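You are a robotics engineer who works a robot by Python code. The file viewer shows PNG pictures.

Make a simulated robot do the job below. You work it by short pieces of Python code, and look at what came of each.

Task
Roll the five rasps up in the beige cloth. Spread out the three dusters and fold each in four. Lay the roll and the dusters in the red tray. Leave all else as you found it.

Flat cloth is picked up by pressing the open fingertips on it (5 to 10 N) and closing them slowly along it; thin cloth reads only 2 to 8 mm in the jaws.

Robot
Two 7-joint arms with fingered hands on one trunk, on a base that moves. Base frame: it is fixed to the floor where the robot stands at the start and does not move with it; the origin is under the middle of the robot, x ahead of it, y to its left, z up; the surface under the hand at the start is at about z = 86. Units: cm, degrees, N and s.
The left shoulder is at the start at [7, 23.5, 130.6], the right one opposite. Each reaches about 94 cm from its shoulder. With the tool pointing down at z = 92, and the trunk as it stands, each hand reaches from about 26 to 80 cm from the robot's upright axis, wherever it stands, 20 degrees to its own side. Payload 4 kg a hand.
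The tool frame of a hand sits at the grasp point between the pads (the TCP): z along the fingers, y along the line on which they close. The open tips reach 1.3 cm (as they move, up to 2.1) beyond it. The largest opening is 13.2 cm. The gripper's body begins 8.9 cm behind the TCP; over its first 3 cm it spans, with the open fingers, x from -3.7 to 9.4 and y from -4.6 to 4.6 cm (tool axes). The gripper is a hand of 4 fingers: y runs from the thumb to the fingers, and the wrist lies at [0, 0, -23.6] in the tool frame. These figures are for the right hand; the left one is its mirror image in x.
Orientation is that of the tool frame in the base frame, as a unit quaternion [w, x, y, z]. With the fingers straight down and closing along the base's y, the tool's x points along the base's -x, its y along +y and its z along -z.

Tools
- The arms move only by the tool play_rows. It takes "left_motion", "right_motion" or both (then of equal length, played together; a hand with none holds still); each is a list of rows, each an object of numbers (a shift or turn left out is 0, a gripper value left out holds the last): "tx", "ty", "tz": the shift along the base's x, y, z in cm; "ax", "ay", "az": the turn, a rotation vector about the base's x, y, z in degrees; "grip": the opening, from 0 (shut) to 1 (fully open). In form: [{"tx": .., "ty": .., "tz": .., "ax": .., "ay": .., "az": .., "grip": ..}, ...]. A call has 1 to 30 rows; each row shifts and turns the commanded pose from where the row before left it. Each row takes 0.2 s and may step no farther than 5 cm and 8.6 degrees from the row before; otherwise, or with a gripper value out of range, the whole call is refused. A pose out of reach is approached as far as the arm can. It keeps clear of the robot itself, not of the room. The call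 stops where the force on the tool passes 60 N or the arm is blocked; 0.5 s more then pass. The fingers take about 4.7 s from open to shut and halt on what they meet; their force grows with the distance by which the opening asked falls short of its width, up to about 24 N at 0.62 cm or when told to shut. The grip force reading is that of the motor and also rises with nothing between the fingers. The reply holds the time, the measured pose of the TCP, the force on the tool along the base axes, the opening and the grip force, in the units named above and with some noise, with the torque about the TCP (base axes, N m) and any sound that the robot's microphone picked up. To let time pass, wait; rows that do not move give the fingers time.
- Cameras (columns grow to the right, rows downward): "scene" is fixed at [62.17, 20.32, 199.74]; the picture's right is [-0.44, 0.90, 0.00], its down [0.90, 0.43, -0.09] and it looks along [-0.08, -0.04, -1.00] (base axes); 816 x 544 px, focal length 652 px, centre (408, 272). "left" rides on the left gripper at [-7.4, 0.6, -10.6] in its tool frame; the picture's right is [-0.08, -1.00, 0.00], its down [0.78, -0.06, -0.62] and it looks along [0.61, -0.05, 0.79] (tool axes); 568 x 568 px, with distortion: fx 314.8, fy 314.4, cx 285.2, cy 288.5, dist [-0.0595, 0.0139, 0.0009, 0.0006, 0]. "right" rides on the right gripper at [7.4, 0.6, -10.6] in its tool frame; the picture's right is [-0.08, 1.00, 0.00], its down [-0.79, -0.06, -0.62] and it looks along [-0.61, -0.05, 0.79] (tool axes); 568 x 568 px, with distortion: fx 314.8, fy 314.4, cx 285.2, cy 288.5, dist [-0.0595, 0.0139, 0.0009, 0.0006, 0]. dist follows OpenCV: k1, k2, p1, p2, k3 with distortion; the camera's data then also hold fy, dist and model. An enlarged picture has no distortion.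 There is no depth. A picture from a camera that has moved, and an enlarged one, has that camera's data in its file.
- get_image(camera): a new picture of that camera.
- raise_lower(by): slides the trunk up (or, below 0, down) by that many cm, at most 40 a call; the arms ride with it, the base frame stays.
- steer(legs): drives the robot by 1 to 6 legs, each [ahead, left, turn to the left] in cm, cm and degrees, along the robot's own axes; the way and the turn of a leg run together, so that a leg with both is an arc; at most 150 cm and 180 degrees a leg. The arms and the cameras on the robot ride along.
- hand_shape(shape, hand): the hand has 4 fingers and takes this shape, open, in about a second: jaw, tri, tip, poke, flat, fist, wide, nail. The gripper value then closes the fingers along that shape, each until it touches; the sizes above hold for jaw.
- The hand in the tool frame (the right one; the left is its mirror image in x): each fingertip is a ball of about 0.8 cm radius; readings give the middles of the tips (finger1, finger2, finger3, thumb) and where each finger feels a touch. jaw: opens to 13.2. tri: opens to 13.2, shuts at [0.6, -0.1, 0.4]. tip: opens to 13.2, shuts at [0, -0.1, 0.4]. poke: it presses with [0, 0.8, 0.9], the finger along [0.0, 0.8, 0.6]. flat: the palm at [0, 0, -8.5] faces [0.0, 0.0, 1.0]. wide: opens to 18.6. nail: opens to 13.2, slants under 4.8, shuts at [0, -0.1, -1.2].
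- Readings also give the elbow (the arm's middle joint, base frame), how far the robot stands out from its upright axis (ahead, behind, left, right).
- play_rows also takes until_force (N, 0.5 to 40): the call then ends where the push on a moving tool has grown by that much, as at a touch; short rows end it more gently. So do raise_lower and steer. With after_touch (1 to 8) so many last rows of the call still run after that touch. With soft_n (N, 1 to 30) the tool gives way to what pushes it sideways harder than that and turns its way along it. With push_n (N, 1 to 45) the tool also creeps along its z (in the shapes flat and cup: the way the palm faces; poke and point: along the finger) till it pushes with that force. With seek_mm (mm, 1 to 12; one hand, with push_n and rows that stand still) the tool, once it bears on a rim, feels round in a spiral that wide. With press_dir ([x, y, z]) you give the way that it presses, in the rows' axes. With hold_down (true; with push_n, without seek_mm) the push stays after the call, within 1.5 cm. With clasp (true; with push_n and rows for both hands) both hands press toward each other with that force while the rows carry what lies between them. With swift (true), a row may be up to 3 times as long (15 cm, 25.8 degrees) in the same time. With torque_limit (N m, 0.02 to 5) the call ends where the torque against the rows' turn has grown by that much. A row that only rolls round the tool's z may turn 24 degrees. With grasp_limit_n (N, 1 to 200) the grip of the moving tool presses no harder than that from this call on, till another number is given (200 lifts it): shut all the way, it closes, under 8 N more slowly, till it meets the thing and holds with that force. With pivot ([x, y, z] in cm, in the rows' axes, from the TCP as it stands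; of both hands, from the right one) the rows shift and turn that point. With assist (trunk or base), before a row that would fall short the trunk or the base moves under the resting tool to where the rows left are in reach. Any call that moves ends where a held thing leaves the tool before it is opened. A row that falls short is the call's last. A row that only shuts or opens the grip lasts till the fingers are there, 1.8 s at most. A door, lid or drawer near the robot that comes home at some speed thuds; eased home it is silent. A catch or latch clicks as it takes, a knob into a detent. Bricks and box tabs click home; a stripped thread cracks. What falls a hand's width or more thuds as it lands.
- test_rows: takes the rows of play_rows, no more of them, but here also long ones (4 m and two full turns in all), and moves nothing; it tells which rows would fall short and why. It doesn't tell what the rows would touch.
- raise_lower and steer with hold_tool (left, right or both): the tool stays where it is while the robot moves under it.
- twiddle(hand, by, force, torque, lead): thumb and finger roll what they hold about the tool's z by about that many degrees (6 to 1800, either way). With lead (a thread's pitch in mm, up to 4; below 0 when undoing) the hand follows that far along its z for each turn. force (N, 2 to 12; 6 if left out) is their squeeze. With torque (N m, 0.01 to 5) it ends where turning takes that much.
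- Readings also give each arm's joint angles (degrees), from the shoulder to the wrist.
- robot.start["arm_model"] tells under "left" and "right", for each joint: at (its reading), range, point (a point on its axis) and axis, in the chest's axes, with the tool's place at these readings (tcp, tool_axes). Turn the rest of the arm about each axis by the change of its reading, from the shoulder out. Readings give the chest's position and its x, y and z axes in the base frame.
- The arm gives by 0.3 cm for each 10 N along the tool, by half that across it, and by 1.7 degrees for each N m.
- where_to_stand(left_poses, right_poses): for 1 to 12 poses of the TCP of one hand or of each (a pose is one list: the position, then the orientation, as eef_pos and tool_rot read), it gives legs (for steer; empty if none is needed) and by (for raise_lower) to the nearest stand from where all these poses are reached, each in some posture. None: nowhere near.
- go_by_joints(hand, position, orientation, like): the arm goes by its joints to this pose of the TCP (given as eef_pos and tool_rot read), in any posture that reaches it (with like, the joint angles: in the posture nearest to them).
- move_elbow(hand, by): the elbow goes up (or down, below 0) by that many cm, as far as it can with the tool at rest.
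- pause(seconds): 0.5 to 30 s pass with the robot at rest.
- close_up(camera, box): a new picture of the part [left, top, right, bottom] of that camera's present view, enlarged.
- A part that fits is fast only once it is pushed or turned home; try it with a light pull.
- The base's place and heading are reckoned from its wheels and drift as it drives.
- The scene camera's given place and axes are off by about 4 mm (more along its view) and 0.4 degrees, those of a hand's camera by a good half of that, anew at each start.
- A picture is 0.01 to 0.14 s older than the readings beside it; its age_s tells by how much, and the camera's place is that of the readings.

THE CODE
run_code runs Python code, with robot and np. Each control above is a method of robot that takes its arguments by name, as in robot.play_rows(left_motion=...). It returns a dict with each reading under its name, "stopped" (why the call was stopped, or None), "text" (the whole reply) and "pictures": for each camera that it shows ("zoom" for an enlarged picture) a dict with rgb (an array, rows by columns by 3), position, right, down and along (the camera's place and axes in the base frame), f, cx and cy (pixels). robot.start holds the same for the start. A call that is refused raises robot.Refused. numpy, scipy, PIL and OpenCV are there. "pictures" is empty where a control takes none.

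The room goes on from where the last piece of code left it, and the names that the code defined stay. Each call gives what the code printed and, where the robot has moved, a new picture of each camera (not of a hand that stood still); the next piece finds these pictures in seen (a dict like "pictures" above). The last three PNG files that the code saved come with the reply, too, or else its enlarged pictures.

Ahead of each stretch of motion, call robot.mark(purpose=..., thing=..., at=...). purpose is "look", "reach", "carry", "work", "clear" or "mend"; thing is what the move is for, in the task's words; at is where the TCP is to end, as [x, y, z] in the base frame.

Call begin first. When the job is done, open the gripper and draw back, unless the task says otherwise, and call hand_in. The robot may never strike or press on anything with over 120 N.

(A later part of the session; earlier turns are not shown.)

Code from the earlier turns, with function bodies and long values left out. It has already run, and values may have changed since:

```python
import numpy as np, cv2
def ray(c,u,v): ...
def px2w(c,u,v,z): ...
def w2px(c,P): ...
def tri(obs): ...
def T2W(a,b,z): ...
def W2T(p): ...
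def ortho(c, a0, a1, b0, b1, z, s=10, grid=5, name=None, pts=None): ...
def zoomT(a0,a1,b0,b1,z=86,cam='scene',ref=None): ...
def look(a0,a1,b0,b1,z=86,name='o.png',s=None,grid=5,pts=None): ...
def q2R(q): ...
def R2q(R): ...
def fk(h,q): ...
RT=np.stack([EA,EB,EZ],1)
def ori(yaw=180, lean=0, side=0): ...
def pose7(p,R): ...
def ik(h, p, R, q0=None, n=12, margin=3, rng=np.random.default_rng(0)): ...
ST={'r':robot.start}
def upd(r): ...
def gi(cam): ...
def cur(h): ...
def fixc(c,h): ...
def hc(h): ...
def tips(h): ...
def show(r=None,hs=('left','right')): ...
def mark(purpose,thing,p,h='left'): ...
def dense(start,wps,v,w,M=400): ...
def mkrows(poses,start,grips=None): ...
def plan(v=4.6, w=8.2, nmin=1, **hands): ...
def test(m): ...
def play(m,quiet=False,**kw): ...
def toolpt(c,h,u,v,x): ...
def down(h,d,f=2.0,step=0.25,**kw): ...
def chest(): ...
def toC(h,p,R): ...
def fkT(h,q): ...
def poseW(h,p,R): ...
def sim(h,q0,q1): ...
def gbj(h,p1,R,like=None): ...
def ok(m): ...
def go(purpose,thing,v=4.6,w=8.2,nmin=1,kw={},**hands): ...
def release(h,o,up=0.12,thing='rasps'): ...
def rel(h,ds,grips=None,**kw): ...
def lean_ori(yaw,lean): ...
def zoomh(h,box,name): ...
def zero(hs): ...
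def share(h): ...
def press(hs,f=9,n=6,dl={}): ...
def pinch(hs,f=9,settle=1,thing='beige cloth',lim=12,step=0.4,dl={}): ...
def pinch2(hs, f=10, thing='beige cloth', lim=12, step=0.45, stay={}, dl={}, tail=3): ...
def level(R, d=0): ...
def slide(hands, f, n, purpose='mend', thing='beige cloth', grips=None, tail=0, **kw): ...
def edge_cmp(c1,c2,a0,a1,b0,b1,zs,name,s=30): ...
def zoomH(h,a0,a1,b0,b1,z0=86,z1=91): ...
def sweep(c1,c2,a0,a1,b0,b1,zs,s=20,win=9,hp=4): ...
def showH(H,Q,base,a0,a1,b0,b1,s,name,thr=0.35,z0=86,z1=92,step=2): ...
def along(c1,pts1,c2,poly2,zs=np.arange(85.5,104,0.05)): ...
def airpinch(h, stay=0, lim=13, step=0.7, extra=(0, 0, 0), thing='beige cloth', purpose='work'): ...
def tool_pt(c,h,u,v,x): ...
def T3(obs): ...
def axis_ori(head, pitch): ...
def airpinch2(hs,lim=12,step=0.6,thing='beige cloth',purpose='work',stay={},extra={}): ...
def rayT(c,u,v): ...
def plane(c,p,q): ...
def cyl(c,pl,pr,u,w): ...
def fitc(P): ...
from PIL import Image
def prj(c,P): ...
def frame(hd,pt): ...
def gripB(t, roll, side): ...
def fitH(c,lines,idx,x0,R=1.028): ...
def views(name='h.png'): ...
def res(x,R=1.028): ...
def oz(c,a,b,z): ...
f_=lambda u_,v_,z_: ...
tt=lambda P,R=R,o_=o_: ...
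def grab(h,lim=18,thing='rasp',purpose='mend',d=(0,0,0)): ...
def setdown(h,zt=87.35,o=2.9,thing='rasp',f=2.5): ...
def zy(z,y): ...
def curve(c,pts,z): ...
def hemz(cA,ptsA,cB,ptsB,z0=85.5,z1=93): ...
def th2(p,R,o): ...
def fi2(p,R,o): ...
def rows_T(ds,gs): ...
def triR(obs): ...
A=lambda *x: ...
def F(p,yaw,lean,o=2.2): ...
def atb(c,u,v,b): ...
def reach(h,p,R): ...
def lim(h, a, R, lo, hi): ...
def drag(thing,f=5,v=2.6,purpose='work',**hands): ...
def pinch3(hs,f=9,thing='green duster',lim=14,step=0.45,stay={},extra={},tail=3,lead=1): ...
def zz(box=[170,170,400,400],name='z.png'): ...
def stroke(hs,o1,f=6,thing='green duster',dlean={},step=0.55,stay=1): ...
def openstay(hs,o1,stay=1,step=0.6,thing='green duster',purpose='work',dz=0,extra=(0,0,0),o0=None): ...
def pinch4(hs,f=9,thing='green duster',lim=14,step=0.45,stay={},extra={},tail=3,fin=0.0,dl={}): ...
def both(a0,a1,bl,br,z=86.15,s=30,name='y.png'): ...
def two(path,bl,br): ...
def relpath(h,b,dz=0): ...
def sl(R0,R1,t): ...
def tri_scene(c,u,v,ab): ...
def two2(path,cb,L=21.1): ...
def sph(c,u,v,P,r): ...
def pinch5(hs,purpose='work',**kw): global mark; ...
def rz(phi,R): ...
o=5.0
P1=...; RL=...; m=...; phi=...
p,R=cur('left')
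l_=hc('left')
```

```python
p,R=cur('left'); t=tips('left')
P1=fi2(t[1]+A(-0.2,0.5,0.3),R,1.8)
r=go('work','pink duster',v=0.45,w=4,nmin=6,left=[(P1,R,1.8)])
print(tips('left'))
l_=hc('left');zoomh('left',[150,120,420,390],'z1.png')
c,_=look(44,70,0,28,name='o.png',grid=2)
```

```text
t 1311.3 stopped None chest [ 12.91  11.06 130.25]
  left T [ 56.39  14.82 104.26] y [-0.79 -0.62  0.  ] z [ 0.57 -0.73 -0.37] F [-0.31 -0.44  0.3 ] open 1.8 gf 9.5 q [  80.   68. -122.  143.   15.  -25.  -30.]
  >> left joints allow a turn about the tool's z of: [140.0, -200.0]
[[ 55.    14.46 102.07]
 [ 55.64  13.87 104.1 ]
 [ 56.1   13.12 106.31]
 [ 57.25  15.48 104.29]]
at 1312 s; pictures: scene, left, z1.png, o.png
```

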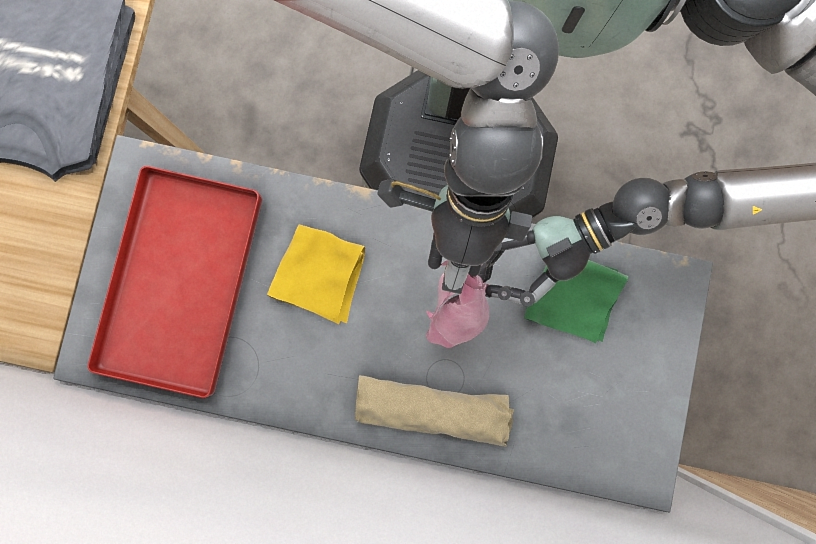

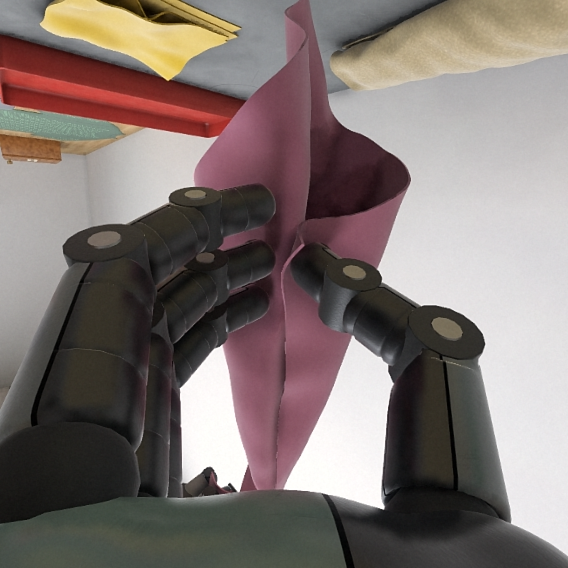

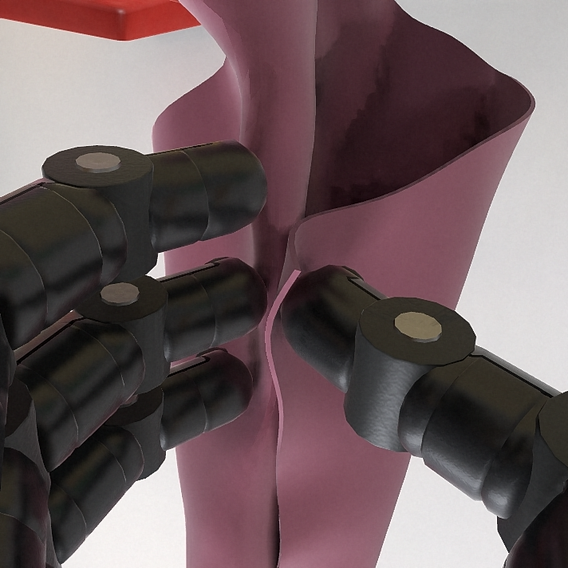

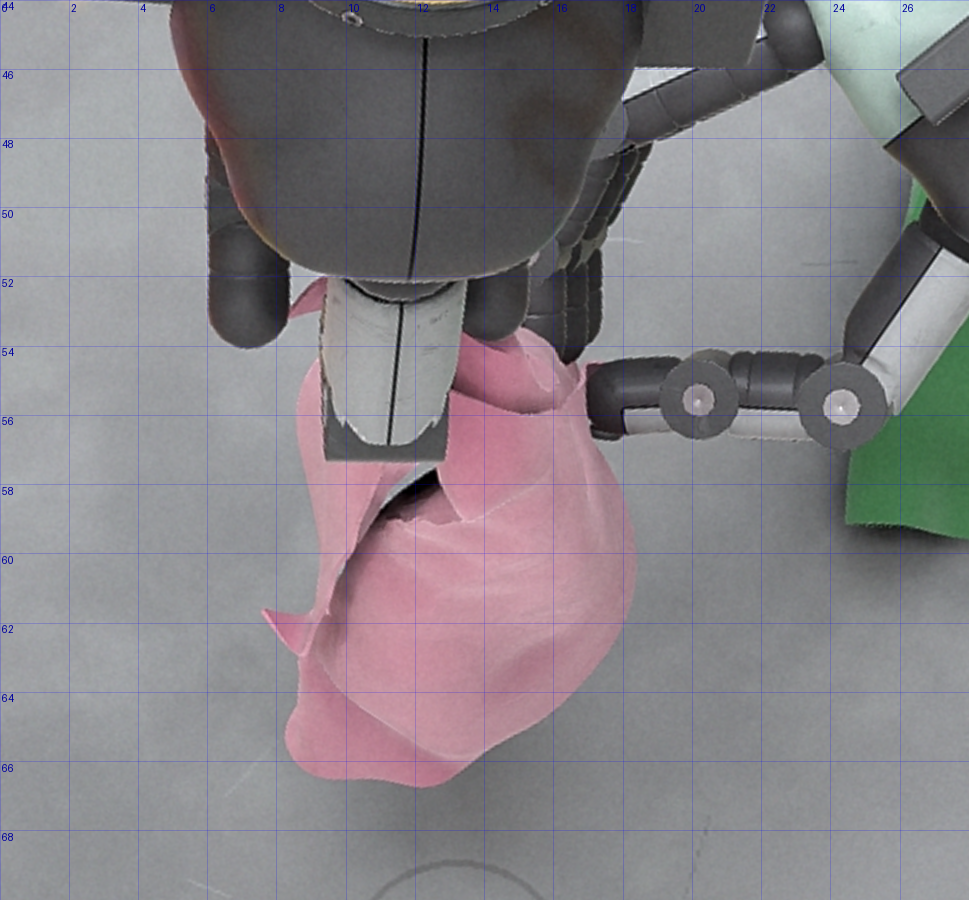

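```python
p,R=cur('left')
d=RT@(R[:,2]*0.15)
mark('work','pink duster',p,'left')
r=upd(robot.play_rows(left_motion=[dict(tx=float(d[0]),ty=float(d[1]),tz=float(d[2]),grip=0),dict(tx=float(d[0]),ty=float(d[1]),tz=float(d[2]),grip=0),{'grip':0},{'grip':0}],grasp_limit_n=15));show(r,['left'])
print(tips('left'), r.get('left_touch'))
l_=hc('left');zoomh('left',[190,160,380,350],'z1.png')
```

```text
t 1313.3 stopped None chest [ 12.91  11.06 130.25]
  left T [ 56.52  14.52 104.12] y [-0.79 -0.62  0.  ] z [ 0.57 -0.73 -0.37] F [-0.26 -0.24  0.2 ] open 0.37 gf 15.4 q [  79.   68. -122.  143.   15.  -25.  -30.]
  >> left_mean force: [-0.16, -0.45, 0.23] | right_mean force: [-0.11, -0.1, -0.04] | left joints allow a turn about the tool's z of: [140.0, -200.0]
[[ 55.92  14.86 101.88]
 [ 55.99  13.39 103.94]
 [ 56.91  13.38 106.17]
 [ 56.89  14.88 104.14]] None
at 1314 s; pictures: scene, left, z1.png
```

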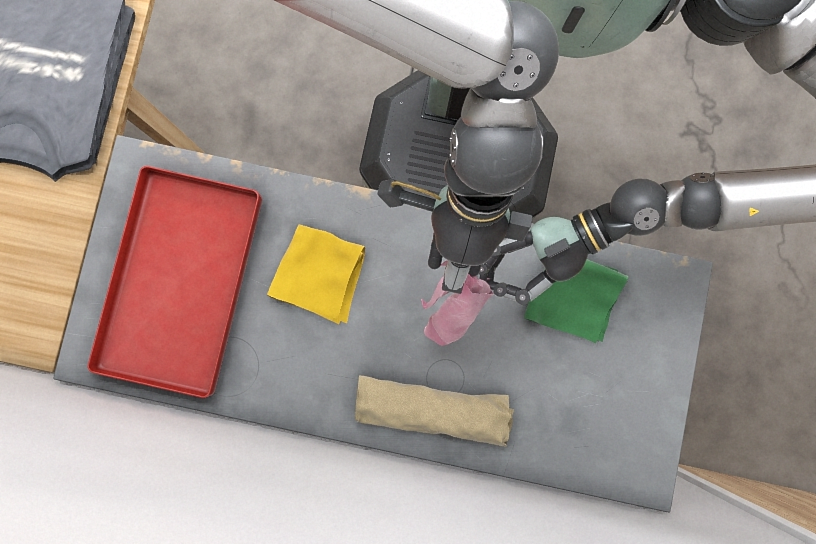

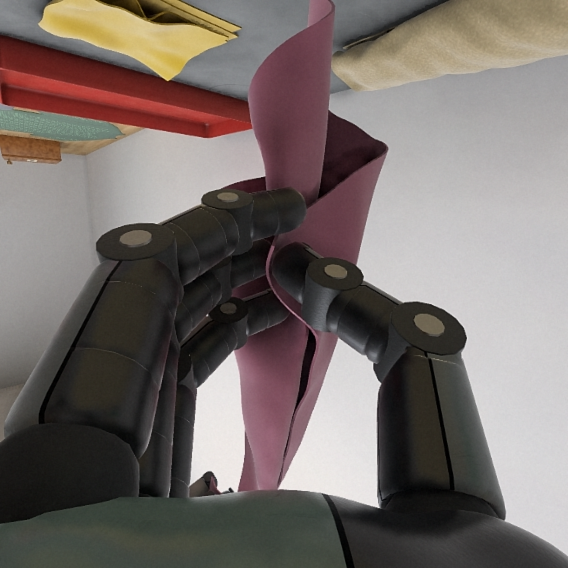

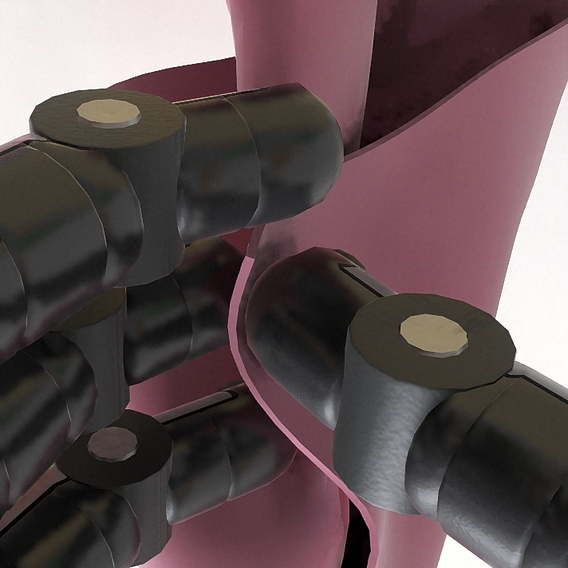

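```python
W=dict(left=[(A(58,17.6,106.2),rz(26,ori(180,0,-52)),None),(A(61,20.0,110.6),rz(12,ori(180,8,-26)),None),(A(65,20.6,116.0),ori(180,15,-4),None)],
       right=[(A(58.5,5.6,122.0),ori(180,19),None),(A(61.5,2.8,119.6),ori(180,17),None),(A(65,1.2,116.2),ori(180,15),None)])
for (p,_,_),(q,_,_) in zip(W['left'],W['right']): print(np.linalg.norm(p-q))
r=go('work','pink duster',v=2.2,w=6,**W)
l_,r_=views('h.png')
c,_=look(42,86,-15,35,name='o.png')
```

```text
19.84666218788439
19.418805318556544
19.401030900444443
t 1319.4 stopped None chest [ 13.08  10.97 130.25]
  left T [ 64.99  20.57 116.01] y [-0.97 -0.01 -0.26] z [ 0.26 -0.07 -0.96] F [-0.66  0.26  0.3 ] open 0.0 gf 15.2 q [ 133.   30. -113.  117.  -67.   17.   -4.]
  right T [ 64.96   1.11 116.23] y [-0.97 -0.   -0.26] z [ 0.26  0.   -0.97] F [0.09 0.39 0.8 ] open 0.0 gf 14.3 q [ 136.   22. -116.  113.  -66.   20.   -1.]
  >> left joints allow a turn about the tool's z of: [170.0, -180.0] | right joints allow a turn about the tool's z of: [170.0, -180.0]
at 1321 s; pictures: scene, right, left, h.png, o.png
```

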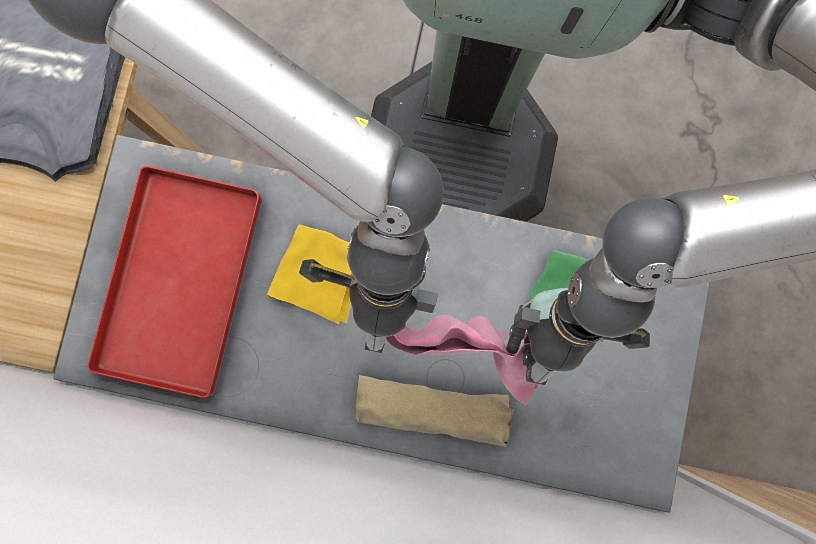

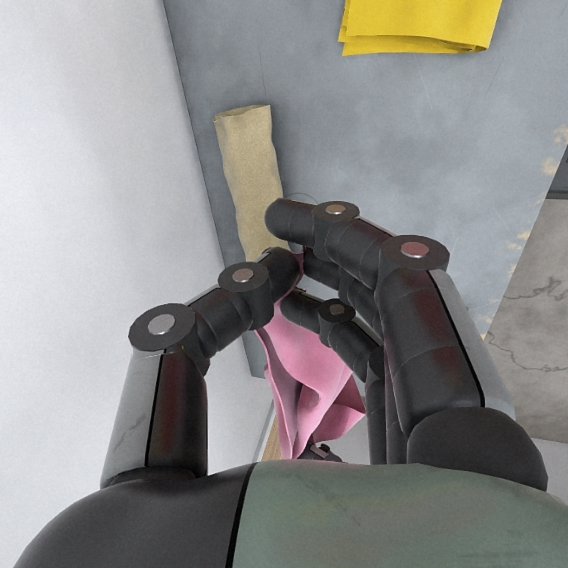

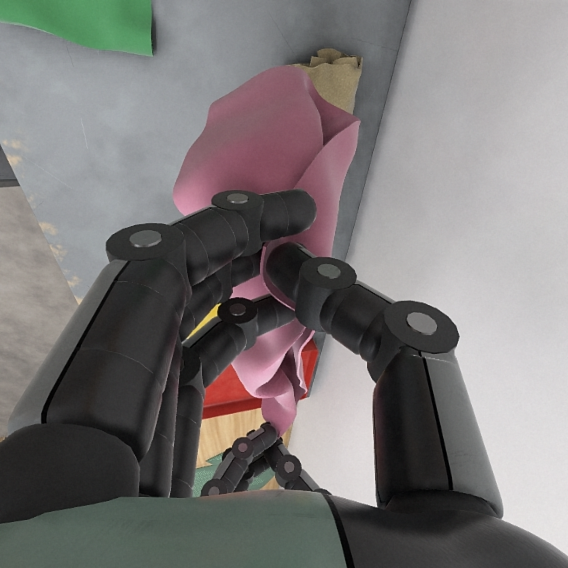

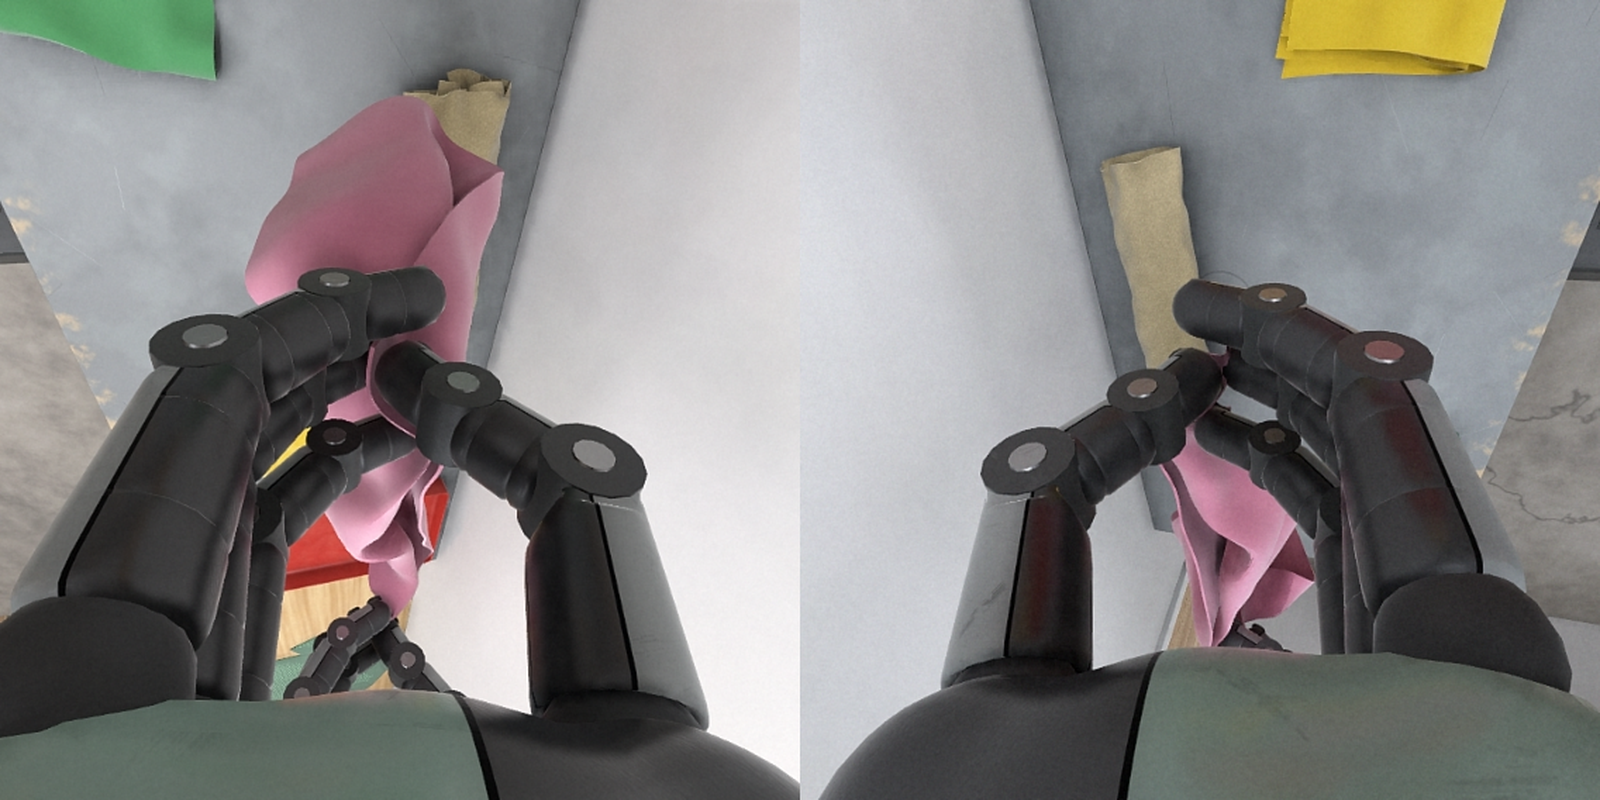

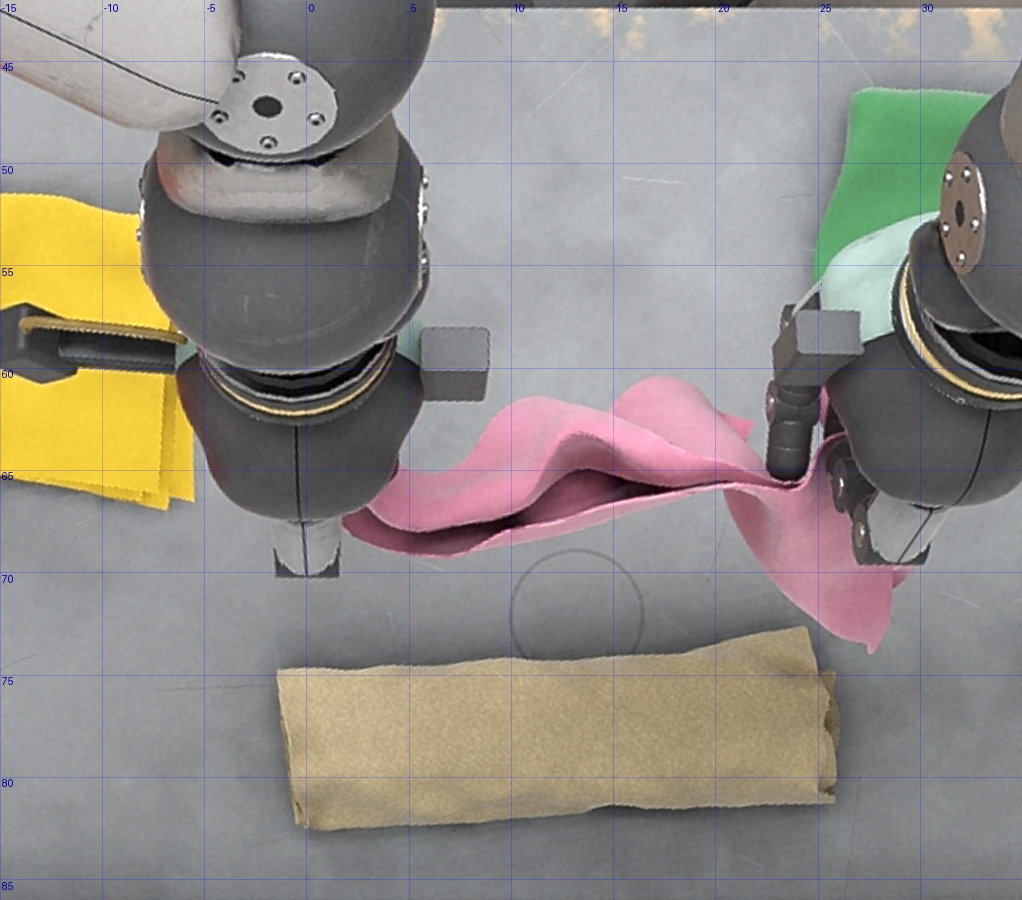

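```python
zz([170,150,420,450],'z.png')
c,_=look(56,78,0,32,name='o.png',grid=2)
print(tips('left'),tips('right'));print(ST['r']['text'][:1500])
```

```text
[[ 65.27  22.87 115.84]
 [ 64.03  20.51 115.05]
 [ 65.1   18.24 116.02]
 [ 65.16  20.58 116.08]] [[ 64.97  -1.21 115.93]
 [ 64.03   1.07 115.24]
 [ 64.81   3.45 115.87]
 [ 65.49   1.18 116.25]]
time_s: 1319.4
left_eef_pos: [57.31, 36.52, 116.01]
left_tool_rot: [-0.081, 0.779, -0.613, 0.109]
left_force: [-0.7, 0.1, 0.3]
left_wrist_torque: [0.0, -0.1, 0.01]
left_opening: 0.0
left_grasp_force: 15.2
left_shape: jaw
left_fingertips: [[-2.31, -0.25, 0.07], [0.0, 1.18, 0.68], [2.32, -0.09, 0.18], [-0.01, -0.18, -0.03]]
left_joint angles: [132.7, 30.5, -113.4, 116.7, -67.4, 17.3, -4.4]
left_elbow: [30.39, 58.59, 150.6]
right_eef_pos: [62.24, 18.15, 116.58]
right_tool_rot: [-0.105, 0.779, -0.612, 0.08]
right_force: [0.0, 0.4, 0.8]
right_wrist_torque: [-0.08, 0.03, -0.02]
right_opening: 0.0
right_grasp_force: 14.3
right_shape: jaw
right_fingertips: [[2.32, 0.07, 0.28], [0.04, 1.16, 0.71], [-2.34, 0.24, 0.32], [-0.07, -0.51, 0.12]]
right_joint angles: [136.0, 21.6, -116.4, 113.0, -65.7, 20.5, -0.6]
right_elbow: [48.0, -11.7, 153.32]
left joints allow a turn about the tool's z of: [170.0, -180.0]
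right joints allow a turn about the tool's z of: [170.0, -180.0]
trunk travel left (down, up): [-78.2, 15.8]
robot x, y, heading: [9.81, 13.61, 13.6]
stands out: [57.0, 29.0, 46.0, 41.0]
chest position: [10.13, 13.74, 130.25]
chest axes: [[0.9709, 0.2396, -0.0035], [-0.2396, 0.9709, -0.0003], [0.0033, 0.0012, 1.0]]
at 1321 s; pictures: z.png, o.png
```

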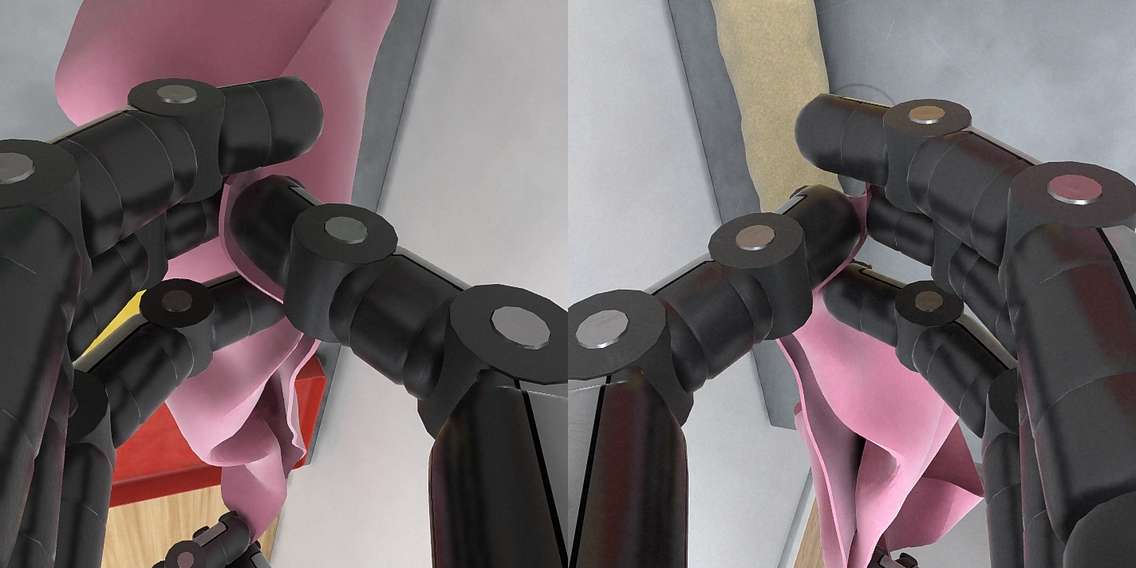

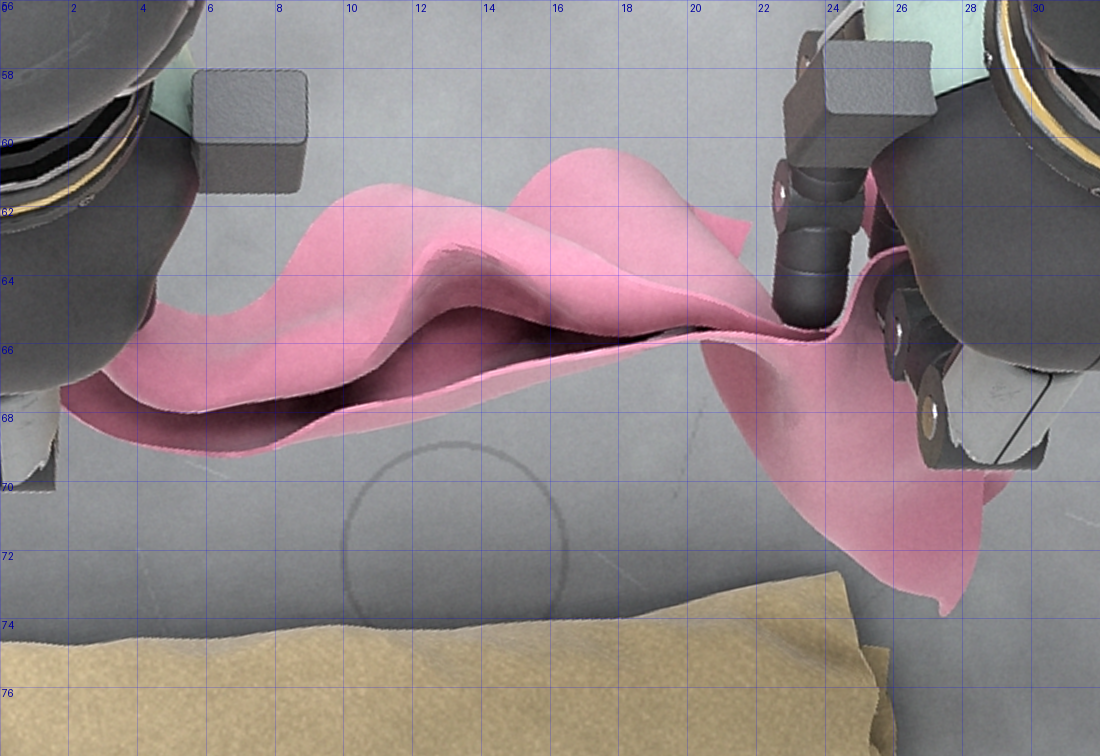

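```python
p,R=cur('left')
r=go('mend','pink duster',v=2.0,w=8,left=[(p+A(-0.5,-0.8,0),rz(-42,ori(180,5,-4)),None)])
l_,r_=views('h.png')
c,_=look(56,78,0,32,name='o.png',grid=2)
```

```text
t 1322.6 stopped None chest [ 13.09  10.94 130.29]
  left T [ 64.46  19.73 116.02] y [-0.74  0.67 -0.09] z [ 0.02 -0.11 -0.99] F [-0.34 -0.12 -0.3 ] open 0.0 gf 15.3 q [ 133.   26. -118.  105.  -65.   35.  -53.]
  >> left joints allow a turn about the tool's z of: [130.0, -230.0]
at 1323 s; pictures: scene, left, h.png, o.png
```

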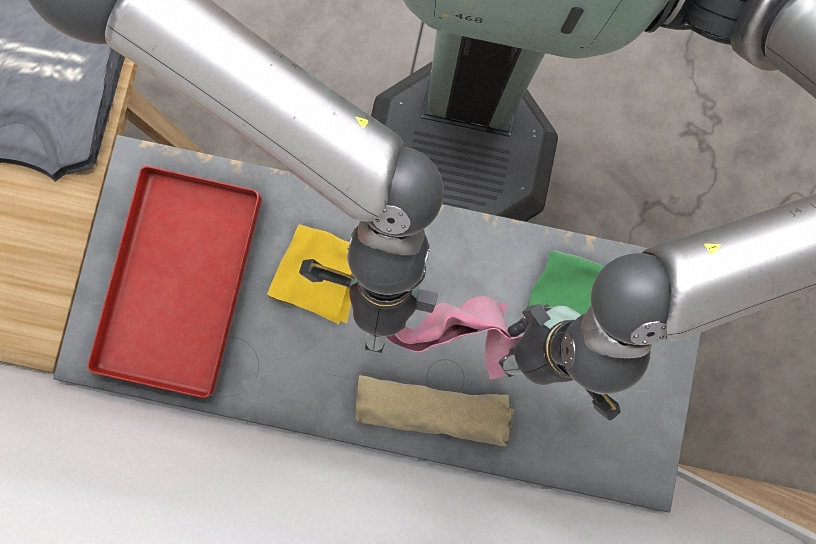

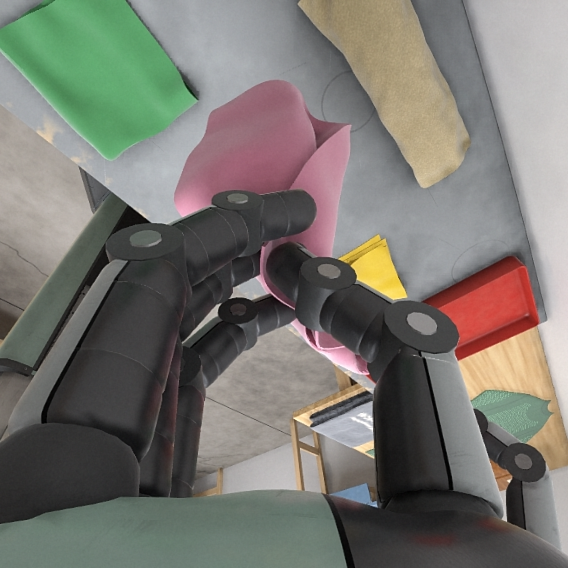

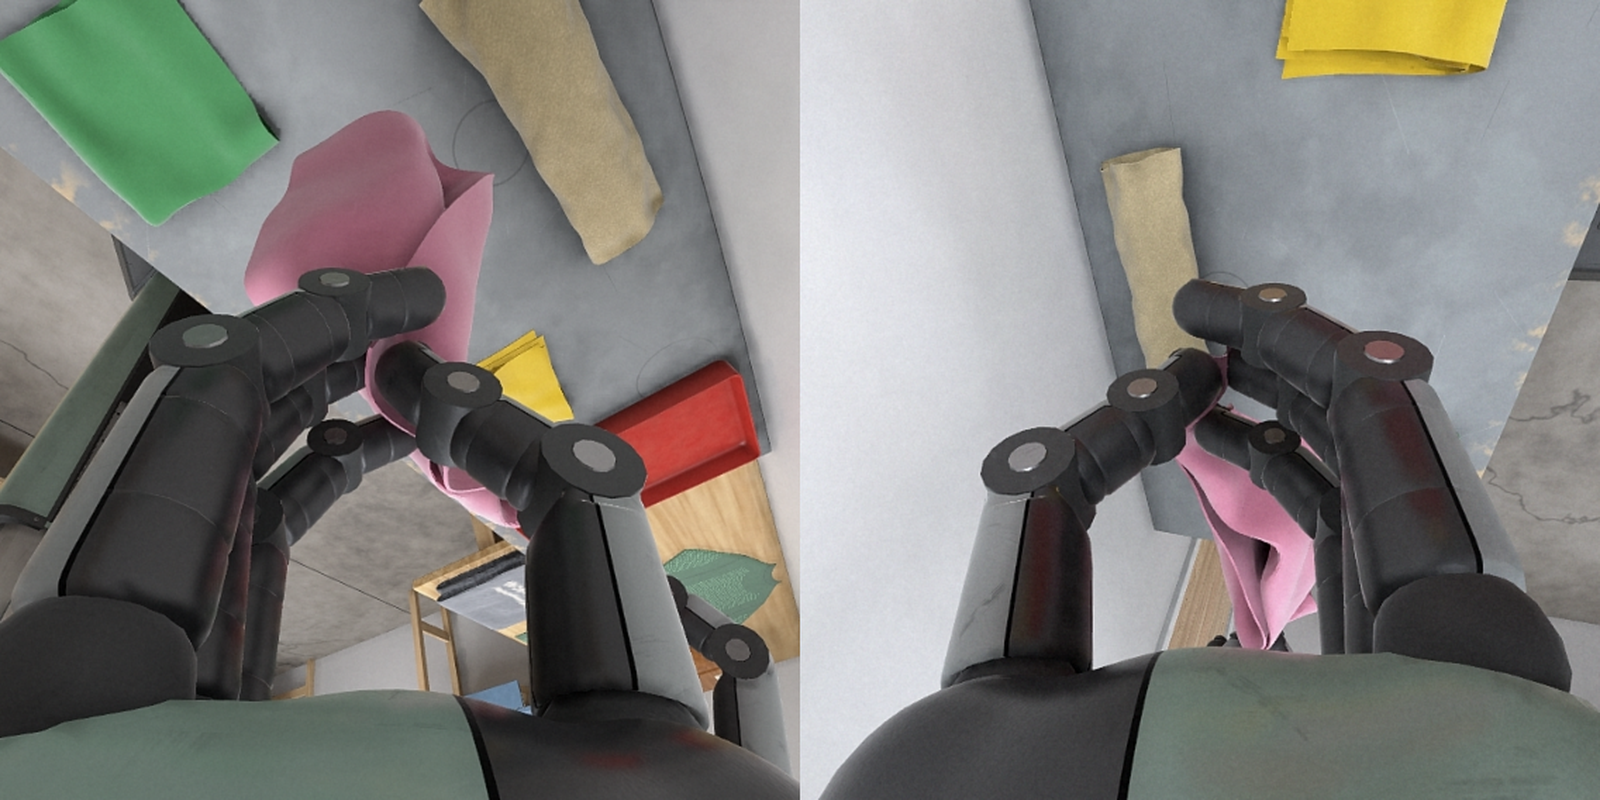

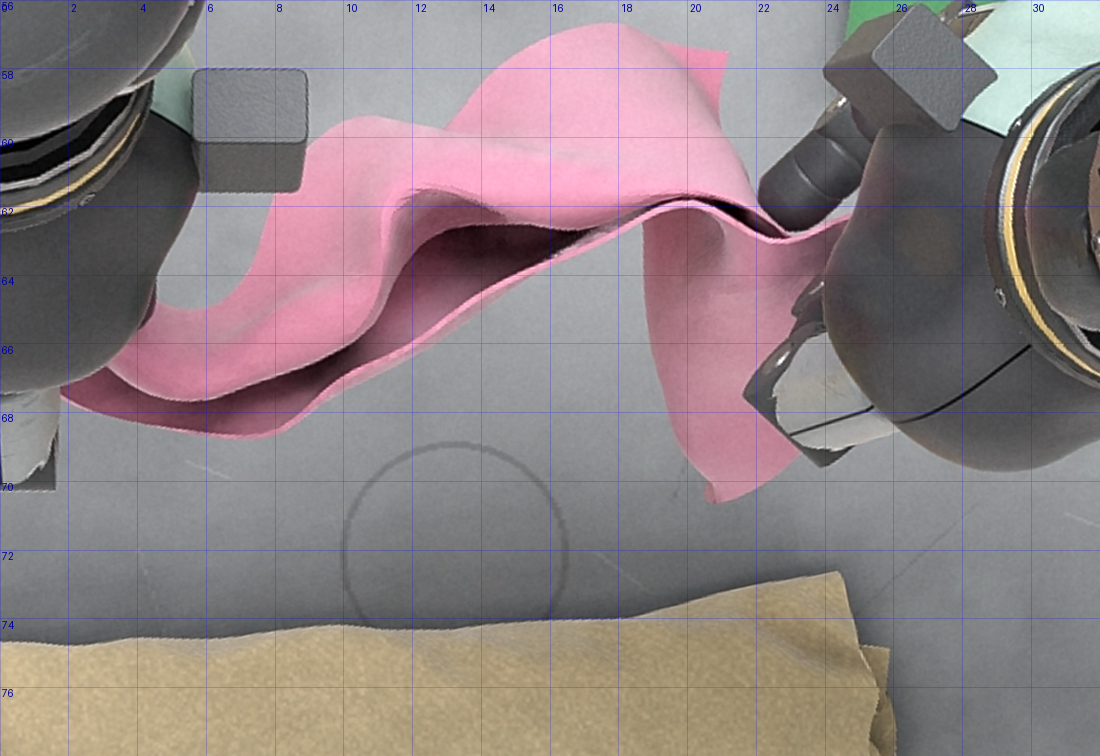

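```python
mark('mend','pink duster',cur('left')[0],'left')
r=upd(robot.play_rows(left_motion=[{'grip':0}]*4,grasp_limit_n=3));show(r,['left']);print(r['left_fingertips'])
l_,r_=views('h.png')
c,_=look(56,78,0,32,name='o.png',grid=2)
```

```text
t 1323.9 stopped None chest [ 13.08  10.95 130.29]
  left T [ 64.46  19.75 116.03] y [-0.74  0.67 -0.09] z [ 0.02 -0.11 -0.99] F [-0.39  0.09  0.  ] open 0.0 gf 3.2 q [ 133.   26. -118.  105.  -65.   35.  -53.]
  >> left_mean force: [-0.48, -0.12, -0.04] | right_mean force: [-0.02, 0.02, 0.82] | left joints allow a turn about the tool's z of: [130.0, -230.0]
[[-2.29, 0.27, 0.41], [0.02, 1.1, 0.74], [2.34, 0.32, 0.38], [0.02, -0.33, 0.2]]
at 1325 s; pictures: scene, h.png, o.png
```

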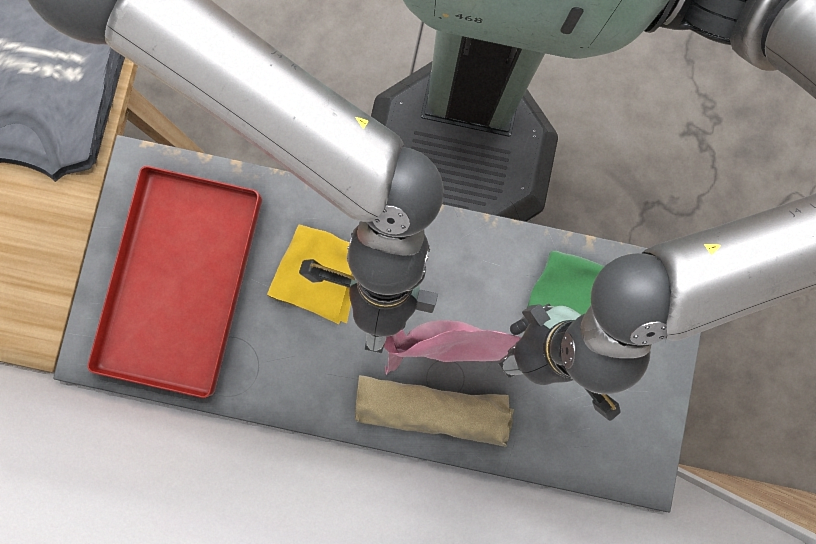

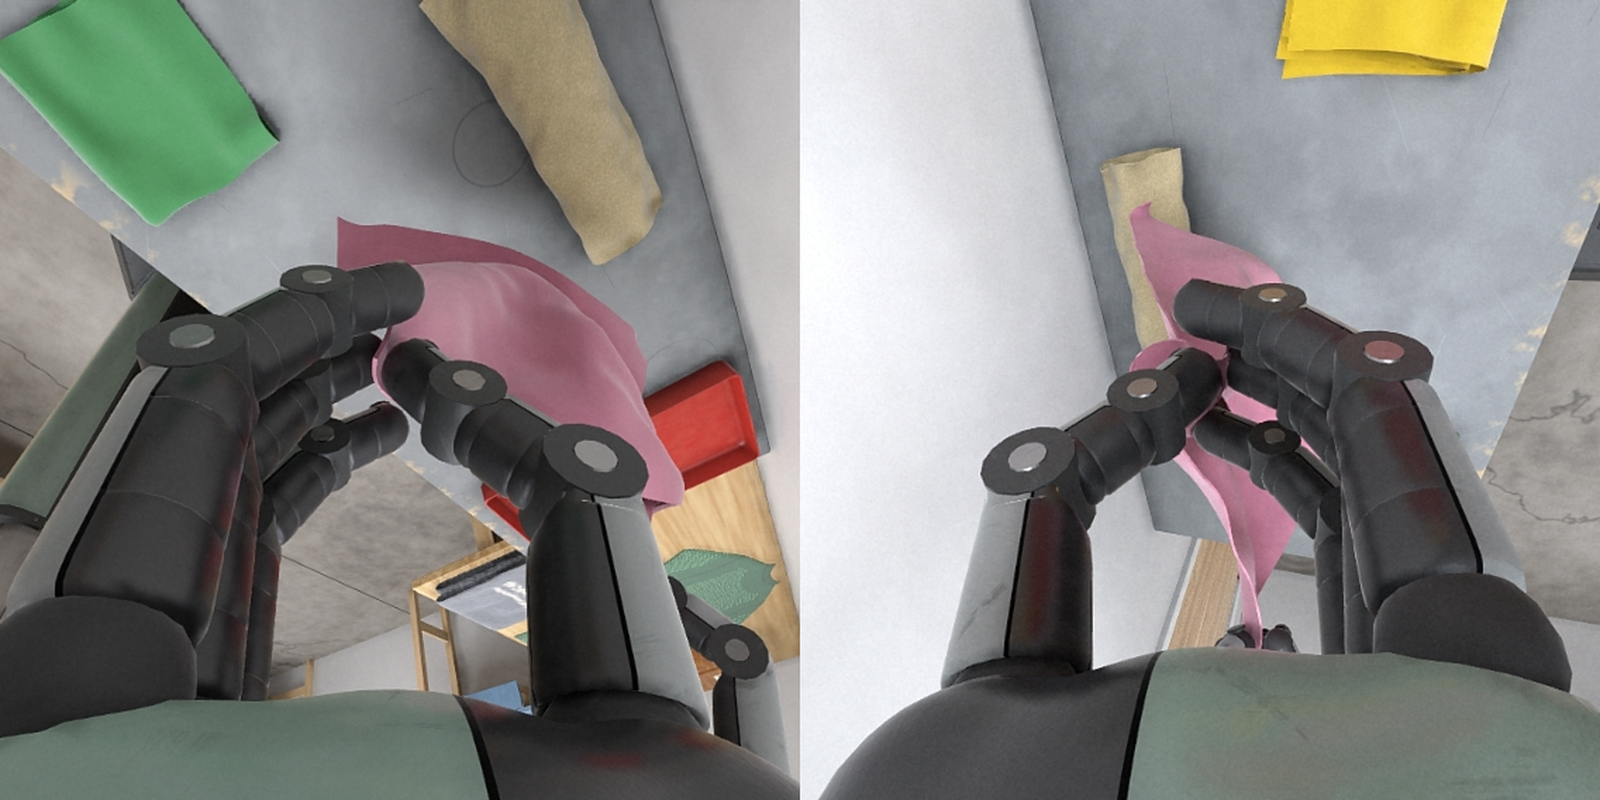

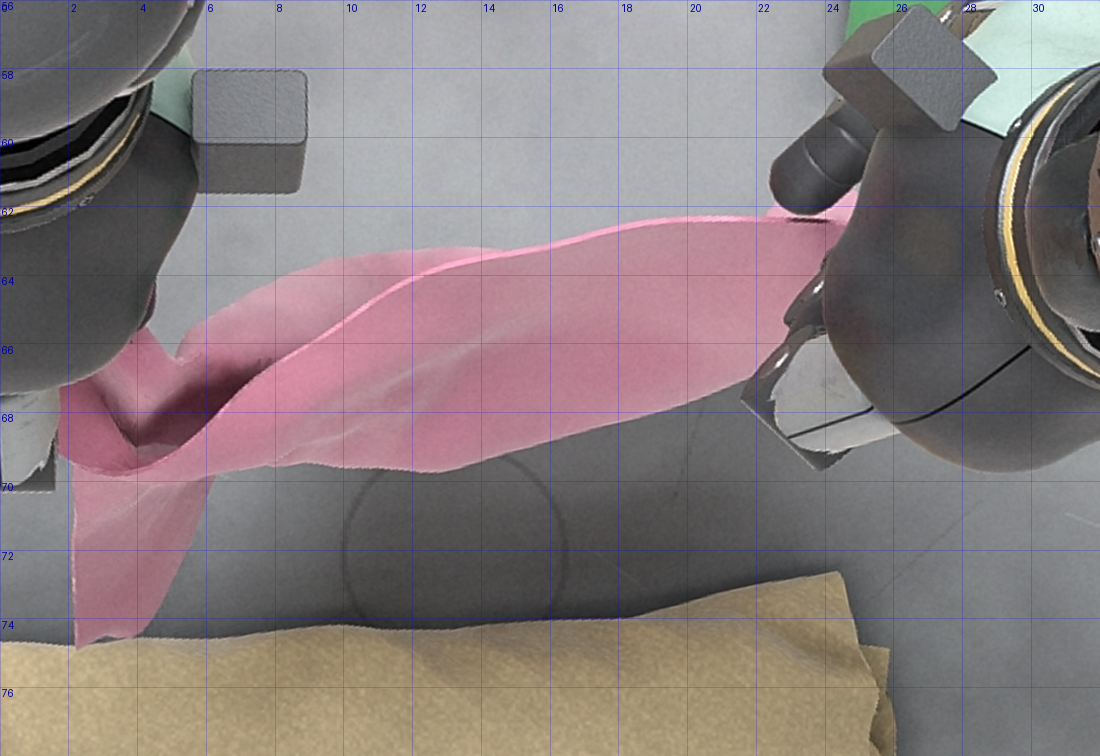

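```python
r=go('work','pink duster',v=2.0,w=8,kw=dict(grasp_limit_n=7),left=[(A(65,21.3,116.0),ori(180,15,-4),None)],right=[(A(65,0.0,116.2),ori(180,15),None)])
l_,r_=views('h.png')
c,_=look(56,80,-6,34,name='o.png',grid=2)
```

```text
t 1330.8 stopped None chest [ 13.07  10.95 130.29]
  left T [ 65.02  21.32 116.01] y [-0.96 -0.   -0.27] z [ 0.27 -0.07 -0.96] F [-0.36 -0.22  0.1 ] open 0.0 gf 6.9 q [ 133.   32. -114.  117.  -68.   17.   -5.]
  right T [ 64.96   0.04 116.17] y [-0.97 -0.   -0.25] z [ 0.25  0.   -0.97] F [-0.32  0.39  0.4 ] open 0.0 gf 7.0 q [ 137.   23. -118.  113.  -65.   21.   -2.]
  >> left joints allow a turn about the tool's z of: [170.0, -180.0] | right joints allow a turn about the tool's z of: [170.0, -180.0]
at 1331 s; pictures: scene, right, left, h.png, o.png
```

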